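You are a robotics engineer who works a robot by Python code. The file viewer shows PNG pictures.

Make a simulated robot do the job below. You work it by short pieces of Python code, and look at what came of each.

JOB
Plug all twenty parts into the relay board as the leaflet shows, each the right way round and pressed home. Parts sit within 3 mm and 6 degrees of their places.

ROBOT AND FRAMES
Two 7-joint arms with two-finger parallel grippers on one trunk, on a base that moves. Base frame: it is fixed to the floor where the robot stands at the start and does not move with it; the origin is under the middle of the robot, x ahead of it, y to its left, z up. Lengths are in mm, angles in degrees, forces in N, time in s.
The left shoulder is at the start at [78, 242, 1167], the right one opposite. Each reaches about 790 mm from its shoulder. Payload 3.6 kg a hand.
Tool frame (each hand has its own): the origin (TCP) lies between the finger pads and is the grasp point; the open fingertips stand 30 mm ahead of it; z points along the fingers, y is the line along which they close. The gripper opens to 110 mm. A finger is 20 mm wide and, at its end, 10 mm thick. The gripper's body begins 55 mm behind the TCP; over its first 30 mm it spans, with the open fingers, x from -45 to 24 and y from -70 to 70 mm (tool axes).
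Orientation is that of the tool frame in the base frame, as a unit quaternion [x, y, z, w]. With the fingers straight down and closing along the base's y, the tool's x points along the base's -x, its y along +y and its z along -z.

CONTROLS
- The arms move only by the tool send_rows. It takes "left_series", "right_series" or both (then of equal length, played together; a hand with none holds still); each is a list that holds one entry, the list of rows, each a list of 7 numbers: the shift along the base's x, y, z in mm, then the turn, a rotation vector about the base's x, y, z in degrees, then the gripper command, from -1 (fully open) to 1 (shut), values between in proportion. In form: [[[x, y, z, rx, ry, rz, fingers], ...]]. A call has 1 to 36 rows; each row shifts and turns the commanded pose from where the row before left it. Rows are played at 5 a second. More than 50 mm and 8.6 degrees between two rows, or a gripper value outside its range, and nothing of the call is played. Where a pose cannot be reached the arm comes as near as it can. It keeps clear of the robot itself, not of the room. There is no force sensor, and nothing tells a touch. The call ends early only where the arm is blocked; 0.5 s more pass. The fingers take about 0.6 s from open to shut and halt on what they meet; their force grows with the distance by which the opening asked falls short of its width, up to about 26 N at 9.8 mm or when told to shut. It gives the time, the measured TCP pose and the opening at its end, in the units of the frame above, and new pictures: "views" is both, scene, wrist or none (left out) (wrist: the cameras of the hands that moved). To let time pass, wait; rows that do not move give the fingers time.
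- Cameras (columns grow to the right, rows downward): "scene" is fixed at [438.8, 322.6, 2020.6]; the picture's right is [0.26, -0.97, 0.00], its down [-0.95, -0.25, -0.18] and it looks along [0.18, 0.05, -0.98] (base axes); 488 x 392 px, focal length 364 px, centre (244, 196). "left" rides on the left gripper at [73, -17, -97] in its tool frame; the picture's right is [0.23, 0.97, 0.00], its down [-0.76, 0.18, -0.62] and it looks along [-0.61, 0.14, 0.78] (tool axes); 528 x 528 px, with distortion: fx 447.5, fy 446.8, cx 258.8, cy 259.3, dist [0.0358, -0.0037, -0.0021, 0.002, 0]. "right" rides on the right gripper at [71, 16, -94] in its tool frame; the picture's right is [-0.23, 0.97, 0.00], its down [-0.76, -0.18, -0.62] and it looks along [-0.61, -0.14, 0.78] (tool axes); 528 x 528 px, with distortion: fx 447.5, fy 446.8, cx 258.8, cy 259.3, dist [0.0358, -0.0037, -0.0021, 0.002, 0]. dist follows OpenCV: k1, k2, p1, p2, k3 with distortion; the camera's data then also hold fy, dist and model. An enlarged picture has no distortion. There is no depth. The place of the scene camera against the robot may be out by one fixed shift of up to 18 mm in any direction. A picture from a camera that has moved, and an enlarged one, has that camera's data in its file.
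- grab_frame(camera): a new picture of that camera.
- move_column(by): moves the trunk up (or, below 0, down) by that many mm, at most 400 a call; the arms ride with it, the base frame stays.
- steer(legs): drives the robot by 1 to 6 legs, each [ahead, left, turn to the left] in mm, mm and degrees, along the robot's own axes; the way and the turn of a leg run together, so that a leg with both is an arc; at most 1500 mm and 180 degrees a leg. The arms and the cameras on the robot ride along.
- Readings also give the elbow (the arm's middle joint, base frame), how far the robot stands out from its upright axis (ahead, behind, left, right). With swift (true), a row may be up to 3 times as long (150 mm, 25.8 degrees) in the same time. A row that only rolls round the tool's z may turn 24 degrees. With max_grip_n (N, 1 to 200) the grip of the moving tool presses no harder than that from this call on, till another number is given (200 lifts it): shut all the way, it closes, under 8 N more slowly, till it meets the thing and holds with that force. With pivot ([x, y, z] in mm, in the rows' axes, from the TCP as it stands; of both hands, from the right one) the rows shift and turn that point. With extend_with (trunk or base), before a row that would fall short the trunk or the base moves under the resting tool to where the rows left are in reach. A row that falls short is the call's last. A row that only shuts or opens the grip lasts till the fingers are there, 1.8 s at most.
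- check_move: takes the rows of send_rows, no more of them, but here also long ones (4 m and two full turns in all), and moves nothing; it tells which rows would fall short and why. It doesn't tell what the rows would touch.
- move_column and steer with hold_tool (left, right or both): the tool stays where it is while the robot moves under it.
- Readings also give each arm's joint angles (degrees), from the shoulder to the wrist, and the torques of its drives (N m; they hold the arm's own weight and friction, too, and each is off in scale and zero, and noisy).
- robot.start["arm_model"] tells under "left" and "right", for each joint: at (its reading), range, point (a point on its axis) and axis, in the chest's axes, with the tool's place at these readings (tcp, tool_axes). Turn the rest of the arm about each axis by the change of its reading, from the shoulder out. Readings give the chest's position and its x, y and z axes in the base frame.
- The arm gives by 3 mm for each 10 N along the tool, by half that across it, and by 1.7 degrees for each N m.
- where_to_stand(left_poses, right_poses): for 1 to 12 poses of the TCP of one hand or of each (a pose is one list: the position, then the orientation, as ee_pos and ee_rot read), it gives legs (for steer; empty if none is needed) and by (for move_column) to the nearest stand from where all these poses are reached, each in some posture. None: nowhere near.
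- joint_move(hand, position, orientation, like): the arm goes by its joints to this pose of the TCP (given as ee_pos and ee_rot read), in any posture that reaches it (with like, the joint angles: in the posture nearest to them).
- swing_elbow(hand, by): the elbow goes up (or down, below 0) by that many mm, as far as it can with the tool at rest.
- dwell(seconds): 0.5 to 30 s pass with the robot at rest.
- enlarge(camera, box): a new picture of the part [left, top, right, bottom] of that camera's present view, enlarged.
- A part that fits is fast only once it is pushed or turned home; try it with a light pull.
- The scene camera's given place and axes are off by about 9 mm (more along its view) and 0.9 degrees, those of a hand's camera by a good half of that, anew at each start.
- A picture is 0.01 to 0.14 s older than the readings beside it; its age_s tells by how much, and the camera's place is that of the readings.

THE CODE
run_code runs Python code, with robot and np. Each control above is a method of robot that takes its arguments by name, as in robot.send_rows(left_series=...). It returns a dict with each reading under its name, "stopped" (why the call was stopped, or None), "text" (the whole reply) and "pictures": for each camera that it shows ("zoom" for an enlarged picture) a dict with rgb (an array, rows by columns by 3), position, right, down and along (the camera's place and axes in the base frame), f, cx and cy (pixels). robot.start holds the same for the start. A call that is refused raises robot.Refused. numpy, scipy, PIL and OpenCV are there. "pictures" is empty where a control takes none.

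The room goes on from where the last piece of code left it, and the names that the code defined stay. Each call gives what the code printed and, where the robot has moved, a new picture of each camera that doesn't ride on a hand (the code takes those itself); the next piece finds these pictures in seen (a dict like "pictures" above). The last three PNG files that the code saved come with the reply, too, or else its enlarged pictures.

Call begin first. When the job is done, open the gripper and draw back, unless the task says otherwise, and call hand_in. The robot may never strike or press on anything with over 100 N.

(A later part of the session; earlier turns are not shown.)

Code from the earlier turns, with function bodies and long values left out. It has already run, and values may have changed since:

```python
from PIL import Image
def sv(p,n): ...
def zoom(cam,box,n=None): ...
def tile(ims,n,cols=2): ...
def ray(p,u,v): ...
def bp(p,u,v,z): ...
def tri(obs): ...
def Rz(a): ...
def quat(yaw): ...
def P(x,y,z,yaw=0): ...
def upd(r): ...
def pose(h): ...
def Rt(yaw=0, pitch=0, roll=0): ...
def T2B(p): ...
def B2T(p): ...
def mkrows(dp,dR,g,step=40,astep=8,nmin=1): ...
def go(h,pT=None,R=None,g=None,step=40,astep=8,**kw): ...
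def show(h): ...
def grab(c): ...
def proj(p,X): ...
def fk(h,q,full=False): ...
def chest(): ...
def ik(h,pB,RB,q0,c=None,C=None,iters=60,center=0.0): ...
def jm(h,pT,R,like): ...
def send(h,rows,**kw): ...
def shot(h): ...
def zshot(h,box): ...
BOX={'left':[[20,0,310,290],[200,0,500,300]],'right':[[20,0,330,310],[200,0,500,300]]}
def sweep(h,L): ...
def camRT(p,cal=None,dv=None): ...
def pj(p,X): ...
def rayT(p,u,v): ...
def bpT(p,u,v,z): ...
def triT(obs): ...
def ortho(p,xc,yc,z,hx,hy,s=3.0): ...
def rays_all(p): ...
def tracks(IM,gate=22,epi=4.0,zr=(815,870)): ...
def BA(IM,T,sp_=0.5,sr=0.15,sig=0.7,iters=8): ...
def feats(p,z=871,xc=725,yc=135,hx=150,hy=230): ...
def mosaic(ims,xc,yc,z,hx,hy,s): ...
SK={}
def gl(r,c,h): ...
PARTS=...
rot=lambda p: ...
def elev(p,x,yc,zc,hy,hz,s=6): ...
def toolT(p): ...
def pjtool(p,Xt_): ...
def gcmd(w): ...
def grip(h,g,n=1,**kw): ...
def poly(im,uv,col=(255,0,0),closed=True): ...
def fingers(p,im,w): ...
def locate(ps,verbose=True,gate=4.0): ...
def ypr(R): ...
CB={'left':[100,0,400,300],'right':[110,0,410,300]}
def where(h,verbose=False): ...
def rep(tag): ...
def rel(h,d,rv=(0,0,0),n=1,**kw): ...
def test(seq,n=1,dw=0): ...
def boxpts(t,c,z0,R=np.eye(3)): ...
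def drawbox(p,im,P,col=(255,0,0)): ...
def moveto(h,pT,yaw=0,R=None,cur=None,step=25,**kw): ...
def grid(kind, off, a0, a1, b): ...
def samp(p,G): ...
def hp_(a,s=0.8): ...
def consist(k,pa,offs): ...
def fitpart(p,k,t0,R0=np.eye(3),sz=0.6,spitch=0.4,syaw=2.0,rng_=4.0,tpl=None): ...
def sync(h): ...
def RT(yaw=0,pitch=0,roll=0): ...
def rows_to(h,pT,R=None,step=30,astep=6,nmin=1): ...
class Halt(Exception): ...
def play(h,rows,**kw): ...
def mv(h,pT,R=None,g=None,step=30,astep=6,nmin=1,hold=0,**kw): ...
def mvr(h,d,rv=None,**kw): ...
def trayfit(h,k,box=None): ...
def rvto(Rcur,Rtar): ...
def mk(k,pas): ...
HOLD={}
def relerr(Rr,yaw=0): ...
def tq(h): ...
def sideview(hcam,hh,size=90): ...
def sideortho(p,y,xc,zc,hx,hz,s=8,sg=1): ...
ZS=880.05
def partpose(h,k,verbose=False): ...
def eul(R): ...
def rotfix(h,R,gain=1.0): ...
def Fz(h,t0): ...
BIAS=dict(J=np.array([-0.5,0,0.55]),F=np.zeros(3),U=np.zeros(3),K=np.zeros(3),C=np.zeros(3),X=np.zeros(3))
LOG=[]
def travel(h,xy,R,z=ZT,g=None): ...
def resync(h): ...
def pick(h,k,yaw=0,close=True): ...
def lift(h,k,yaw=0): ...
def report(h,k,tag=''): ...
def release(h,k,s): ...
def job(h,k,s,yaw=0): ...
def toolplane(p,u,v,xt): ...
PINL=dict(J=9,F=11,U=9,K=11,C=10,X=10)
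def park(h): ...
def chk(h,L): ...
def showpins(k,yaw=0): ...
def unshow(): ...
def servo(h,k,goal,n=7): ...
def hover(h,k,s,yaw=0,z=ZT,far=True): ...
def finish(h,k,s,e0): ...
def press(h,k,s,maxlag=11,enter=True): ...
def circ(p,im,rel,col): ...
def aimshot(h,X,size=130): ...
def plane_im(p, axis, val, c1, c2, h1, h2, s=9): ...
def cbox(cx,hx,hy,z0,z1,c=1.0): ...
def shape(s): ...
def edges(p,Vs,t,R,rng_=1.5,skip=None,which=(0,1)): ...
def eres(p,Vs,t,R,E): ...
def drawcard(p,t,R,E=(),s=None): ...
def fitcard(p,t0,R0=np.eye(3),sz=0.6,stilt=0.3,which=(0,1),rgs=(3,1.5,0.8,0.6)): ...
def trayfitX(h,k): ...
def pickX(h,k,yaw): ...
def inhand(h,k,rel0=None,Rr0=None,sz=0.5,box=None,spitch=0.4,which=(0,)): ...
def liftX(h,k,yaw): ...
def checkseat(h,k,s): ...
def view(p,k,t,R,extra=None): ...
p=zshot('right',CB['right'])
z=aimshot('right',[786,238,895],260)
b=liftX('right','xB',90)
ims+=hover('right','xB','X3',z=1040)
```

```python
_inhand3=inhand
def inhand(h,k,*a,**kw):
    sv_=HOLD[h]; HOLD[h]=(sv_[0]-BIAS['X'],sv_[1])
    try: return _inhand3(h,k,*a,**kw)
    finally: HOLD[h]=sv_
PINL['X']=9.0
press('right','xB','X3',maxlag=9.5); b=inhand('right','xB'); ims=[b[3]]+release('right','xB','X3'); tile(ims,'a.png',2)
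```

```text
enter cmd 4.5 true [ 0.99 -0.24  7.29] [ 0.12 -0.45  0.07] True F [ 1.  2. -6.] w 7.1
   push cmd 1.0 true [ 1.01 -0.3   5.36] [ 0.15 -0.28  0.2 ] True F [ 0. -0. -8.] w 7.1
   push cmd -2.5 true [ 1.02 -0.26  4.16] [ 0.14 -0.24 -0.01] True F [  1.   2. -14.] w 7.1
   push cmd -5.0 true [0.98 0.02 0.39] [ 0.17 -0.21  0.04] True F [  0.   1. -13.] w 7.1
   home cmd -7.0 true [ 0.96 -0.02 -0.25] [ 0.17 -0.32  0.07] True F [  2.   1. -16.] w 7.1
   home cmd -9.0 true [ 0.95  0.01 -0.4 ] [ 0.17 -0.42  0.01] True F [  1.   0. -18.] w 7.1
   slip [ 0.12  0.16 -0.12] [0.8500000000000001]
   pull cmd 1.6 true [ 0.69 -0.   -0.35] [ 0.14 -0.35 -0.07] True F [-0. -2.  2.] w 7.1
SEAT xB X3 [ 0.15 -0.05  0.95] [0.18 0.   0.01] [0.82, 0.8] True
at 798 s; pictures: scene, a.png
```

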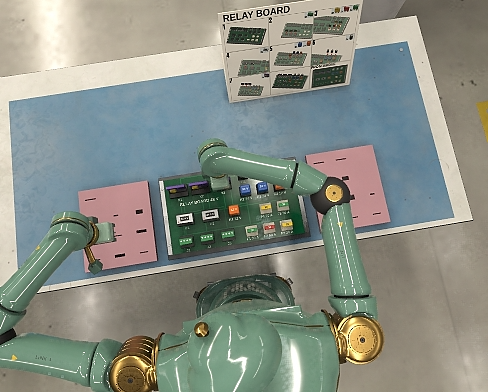

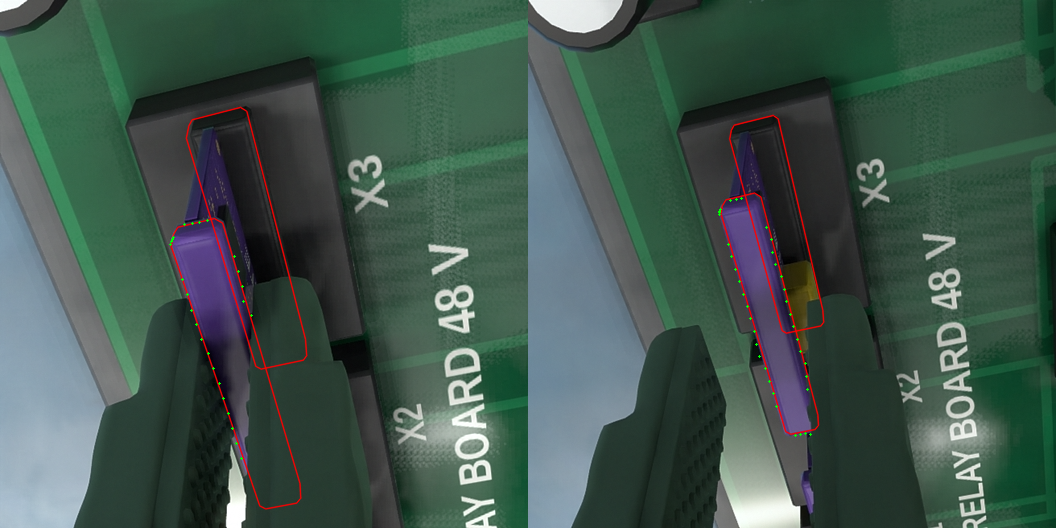

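```python
travel('right',[740,100],RT(90),z=1040); mv('right',[700,60,1040],RT(0),g=-1.0)
FV=[]
for pos in ([720,10,1010],[600,10,1000],[600,200,1000],[700,190,1010]):
    mv('right',pos,RT(0),hold=3); ps=[zshot('right',b) for b in BOX['right']]
    if locate(ps) is not None: FV+=ps
for k,s in LOG:
    o=np.r_[SK[s],ZS]; best=None
    for p in FV:
        uv=pj(p,boxpts(PARTS[k][3],o,ZS))
        if (uv<5).any() or (uv>523).any(): continue
        if PARTS[k][3]=='X': t,R,q,E=fitcard(p,o+[0,0,1],sz=1,stilt=0.1,which=(0,)); t=t-[0,0,1]; q=q[:1]
        else: t,R,q=fitpart(p,k,o,sz=1,spitch=0.1,rng_=2.4)
        if best is None or min(q)>best[0]: best=(min(q),t-o,eul(R)[0])
    print(s,k,None if best is None else (round(float(best[0]),2),best[1].round(1),round(float(best[2]),1)))
mv('right',[600,60,1030],RT(0)); mv('right',[560,30,1000],RT(10,-25),hold=3); a1=zshot('right',[70,0,430,360])
mv('right',[560,170,1000],RT(10,-25),hold=3); a2=zshot('right',[70,0,430,360])
tile([a2['rgb'][::-1,::-1],a1['rgb'][::-1,::-1]],'a.png')
```

```text
locate: 124/131 in, dv [-0.01  0.02 -0.1  -0.86  0.3  -0.42]
locate: 232/252 in, dv [ 0.09 -0.01  0.02  0.21 -0.34  0.35]
locate: 224/236 in, dv [-0.03  0.04 -0.11 -1.3   0.72  0.64]
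locate: 174/188 in, dv [ 0.04  0.   -0.   -0.25  0.07 -0.7 ]
J1 jA (0.79, array([-0.6, -0.1, -0.3]), 0.2)
J2 jB (0.91, array([-0.6, -0. ,  0.5]), 0.0)
J3 jR (0.85, array([-0.3,  0.1, -0.6]), -0.5)
F2 rR (0.95, array([ 0.2, -0.1, -0.5]), 0.9)
F3 yR (1.0, array([ 0. , -0.4, -0.2]), -0.0)
F1 gB (0.99, array([-0.1, -0.3, -0.3]), -0.3)
F4 yL (0.98, array([-0.2,  0. ,  0.2]), -0.2)
F5 gA (0.99, array([-0.1, -0. , -0.1]), 0.1)
U1 uL (0.99, array([-0.8, -0.2,  1.4]), -0.1)
U2 uR (0.99, array([-0.5,  0.2,  0.3]), 0.0)
K1 oL (0.97, array([0.2, 0.1, 0. ]), -0.1)
K2 bL (0.99, array([ 0.2, -0.1, -0.1]), -0.1)
K3 bR (0.97, array([0.2, 0.2, 0.1]), -0.0)
K4 oR (0.98, array([0. , 0.9, 0.6]), 0.2)
C1 cL (0.98, array([ 0.2,  0.3, -0.3]), 1.1)
C3 cB (0.98, array([-1.6,  0.2,  1.5]), 0.5)
C2 cA (0.94, array([ 0.1, -0.2, -0.2]), 0.5)
X1 xL None
X2 xA None
X3 xB None
!! ["right hand out of reach, approached as far as the arm can: row 3 (row 3: the arm would meet the robot's body; short by 4.0 mm and 2.0 degrees)"]
Traceback (most recent call last):
  File "code79", line 16, in <module>
    mv('right',[600,60,1030],RT(0)); mv('right',[560,30,1000],RT(10,-25),hold=3); a1=zshot('right',[70,0,430,360])
                                     ~~^^^^^^^^^^^^^^^^^^^^^^^^^^^^^^^^^^^^^^^^^
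  File "code32", line 36, in mv
    return play(h,rows_to(h,pT,R,step,astep,nmin)+[[0,0,0,0,0,0,float(GR[h])]]*hold,**kw)
  File "code32", line 32, in play
    sync(h); raise Halt(r['text'])
             ^^^^^^^^^^^^^^^^^^^^^
Halt: time: 812.5
left_ee_pos: [407.3, 698.6, 1028.5]
left_ee_rot: [-0.212, 0.977, 0.002, -0.002]
left_width: 19.9
left_joint angles: [114.2, 77.7, -96.1, 125.1, 136.6, -117.2, 88.5]
left_joint torques: [7.59, -2.06, 5.22, -1.07, 0.03, 0.05, -0.21]
left_elbow: [132.9, 789.9, 1186.9]
right_ee_pos: [511.9, 275.8, 1015.6]
right_ee_rot: [-0.252, 0.961, 0.015, 0.117]
right_width: 109.9
right_joint angles: [136.9, 20.6, -113.6, 141.5, 114.8, -75.4, 129.7]
right_joint torques: [10.09, 0.4, 4.96, -2.7, -0.19, -0.25, -0.05]
right_elbow: [610.9, 52.3, 1344.0]
right hand out of reach, approached as far as the arm can: row 3 (row 3: the arm would meet the robot's body; short by 4.0 mm and 2.0 degrees)
right joints allow a turn about the tool's z of: [0.0, -330.0]
trunk travel left (down, up): [-284.0, 480.0]
robot x, y, heading: [189.6, 228.8, 22.7]
stands out: [438.0, 306.0, 608.0, 402.0]
chest position: [241.0, 250.9, 1171.3]
chest axes: [[0.9101, 0.3815, -0.1617], [-0.3866, 0.9223, -0.0003], [0.149, 0.0628, 0.9868]]
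at 812 s; pictures: scene, 1434_zoom.png, 1436_zoom.png, 1437_zoom.png
```

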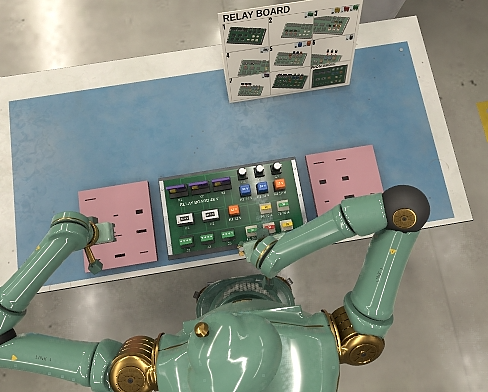

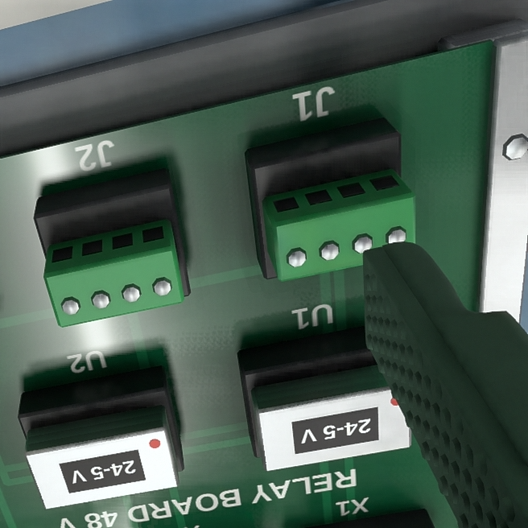

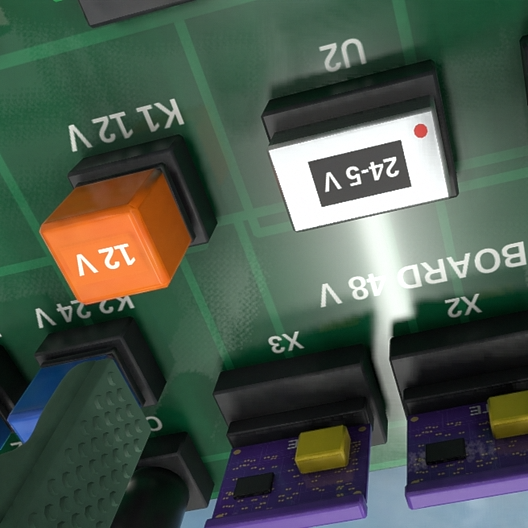

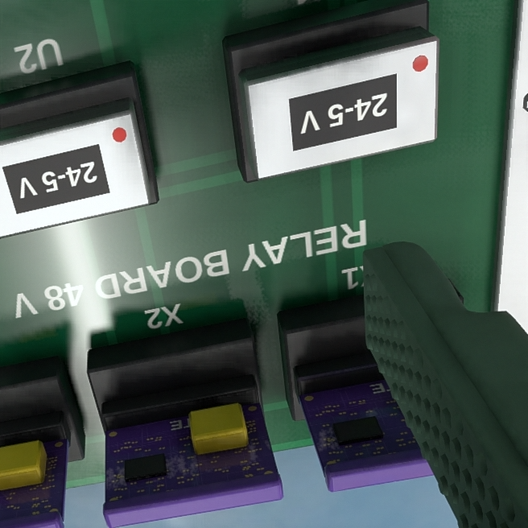

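```python
mv('right',[660,0,1040],RT(0)); mv('right',[720,-150,1040],RT(90))
print(chk('right',[([760,-150,965],RT(90,0,50))]))
mv('right',[760,-150,965],RT(90,0,50),hold=3); show('right')
a=shot('right'); ims=[a['rgb'][::-1,::-1]]
for s in ('C3','K4'):
    ims.append(aimshot('right',np.r_[SK[s],890],130)['rgb'][::-1,::-1])
mv('right',[720,-200,1040],RT(90)); mv('right',[660,-280,1060],RT(0))
mv('left',[690,440,1030],RT(-90),g=-1.0); print(chk('left',[([700,400,965],RT(-90,0,-50))]))
mv('left',[700,400,965],RT(-90,0,-50),hold=3); show('left')
a=shot('left'); ims.append(a['rgb'][::-1,::-1])
for s in ('U1','X1'):
    ims.append(aimshot('left',np.r_[SK[s],890],130)['rgb'][::-1,::-1])
tile(ims,'a.png',3)
```

```text
every row is in reach
right T [ 758.96 -148.55  965.2 ] ypr [90.23 -0.07 49.67] w 109.9 q [83.0, 63.9, -82.4, 89.9, 154.4, -79.0, -57.2] elb [ 487.37 -387.72 1126.3 ] t 819.7
every row is in reach
left T [698.77 401.35 963.2 ] ypr [-89.96  -0.4  -50.06] w 109.8 q [73.9, 78.6, -76.9, 108.1, 150.0, -70.2, -57.1] elb [ 440.72  665.65 1136.4 ] t 831.1
at 831 s; pictures: scene, a.png
```

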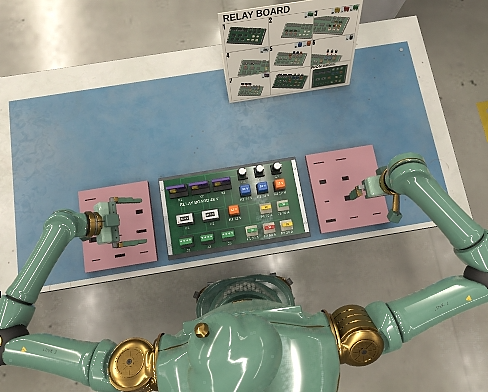

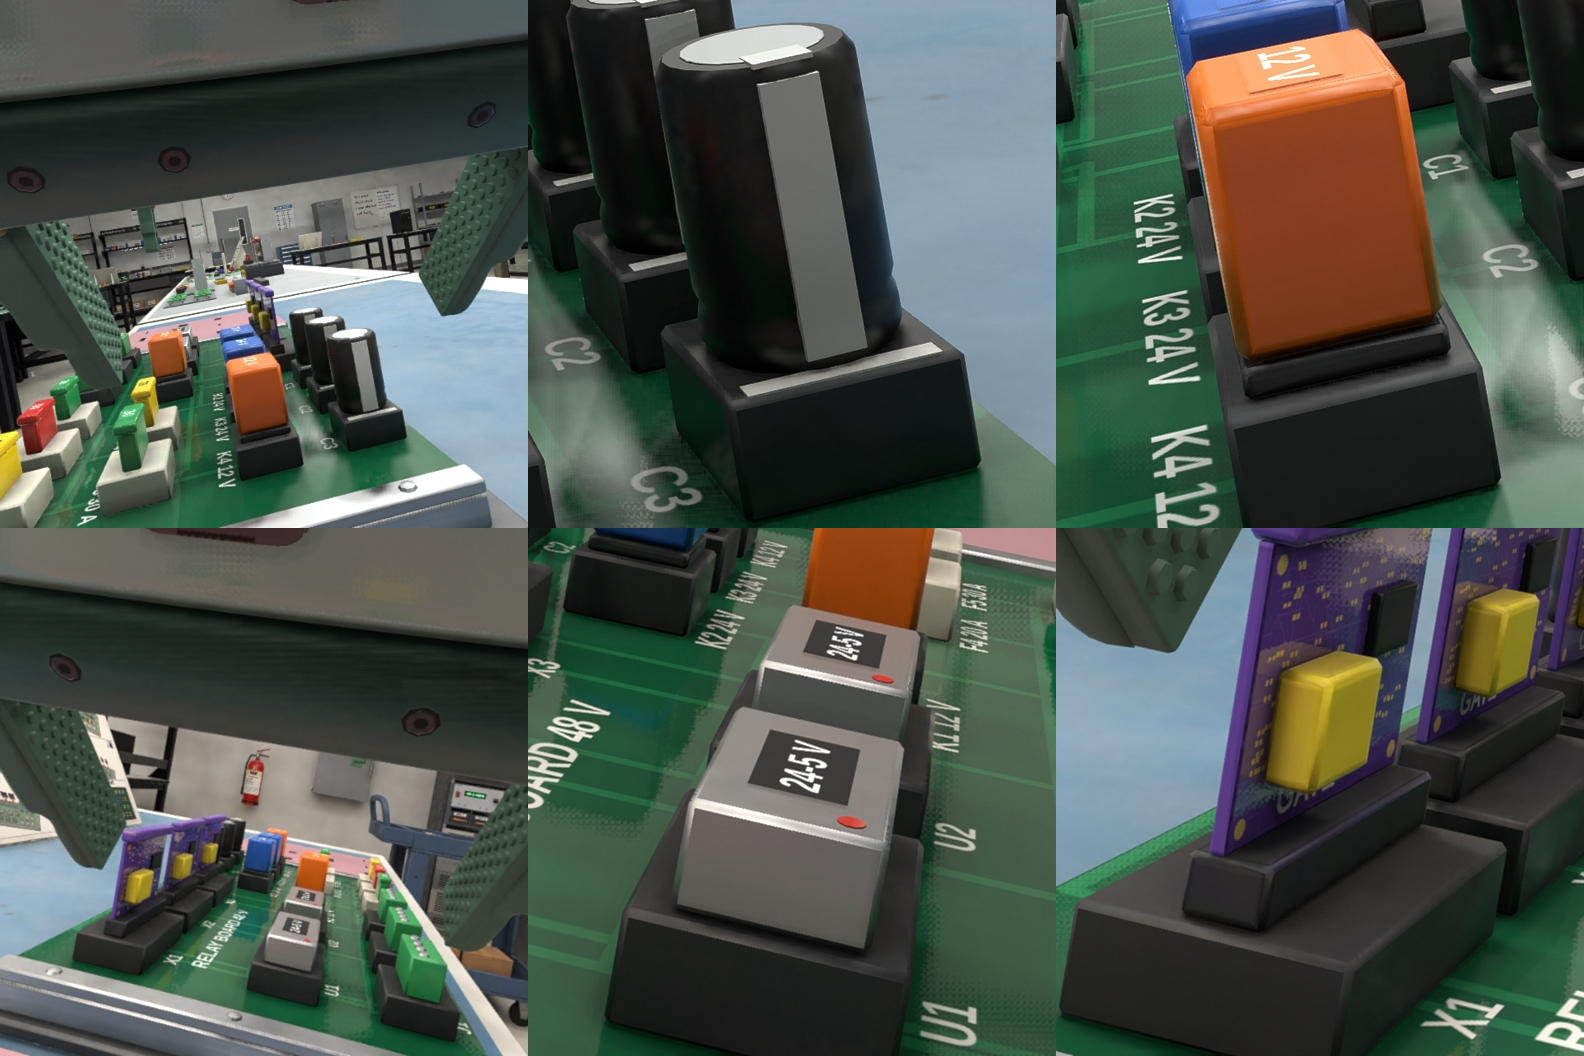

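```python
mv('left',[680,480,1070],RT(-90)); mv('left',[630,540,1110],RT(0),g=-1.0)
mv('right',[630,-290,1110],RT(0),g=-1.0); upd(robot.dwell(seconds=2)); show('left'); show('right')
z=zoom('scene',[155,150,315,265]); Image.fromarray(z['rgb']).resize((976,784),Image.BICUBIC).save('a.png')
```

```text
left T [ 628.17  540.82 1109.1 ] ypr [ 0.2  -0.1   0.45] w 109.8 q [117.6, 87.0, -82.8, 120.3, 162.2, -145.5, 95.8] elb [ 396.83  678.76 1188.5 ] t 839.6
right T [ 628.78 -288.28 1111.2 ] ypr [ 0.32  0.18 -0.31] w 109.9 q [136.8, 82.0, -104.9, 116.8, 157.2, -137.9, 87.0] elb [ 389.07 -422.03 1210.3 ] t 839.6
at 840 s; pictures: scene, a.png
```

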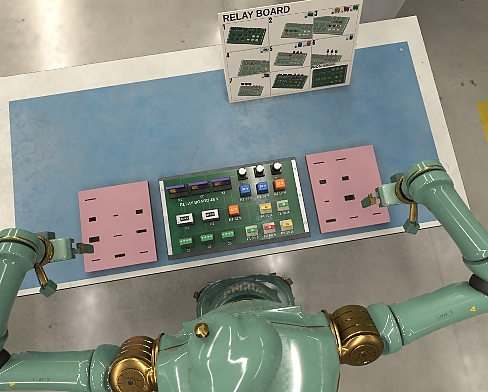

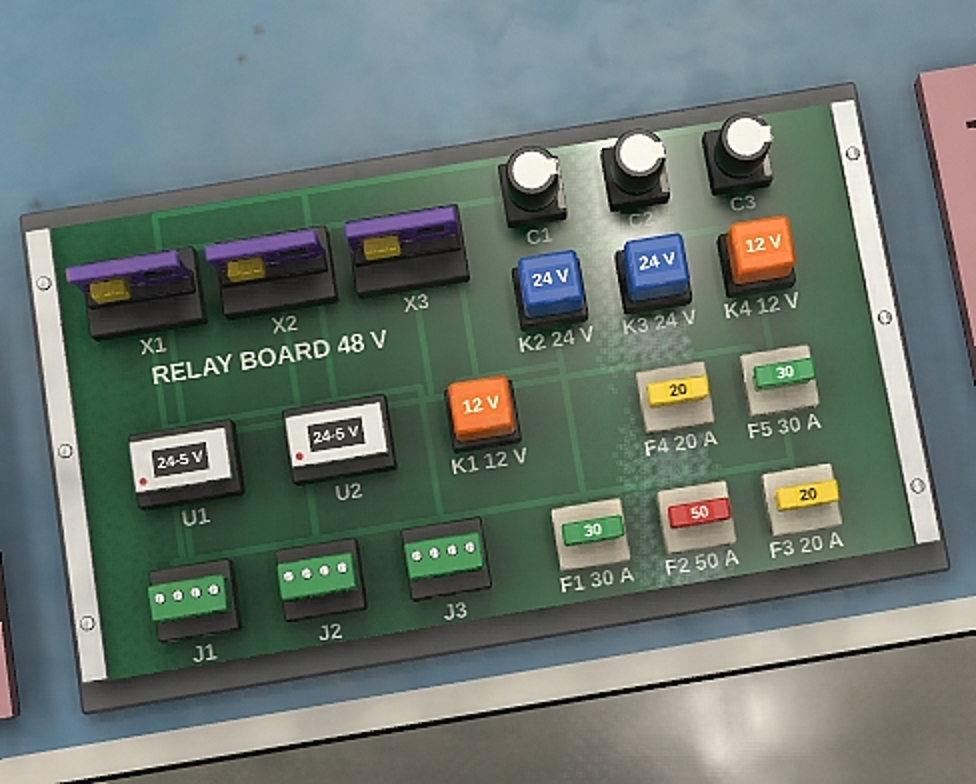

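Request:
hand_in()

```text
Handed in.
```

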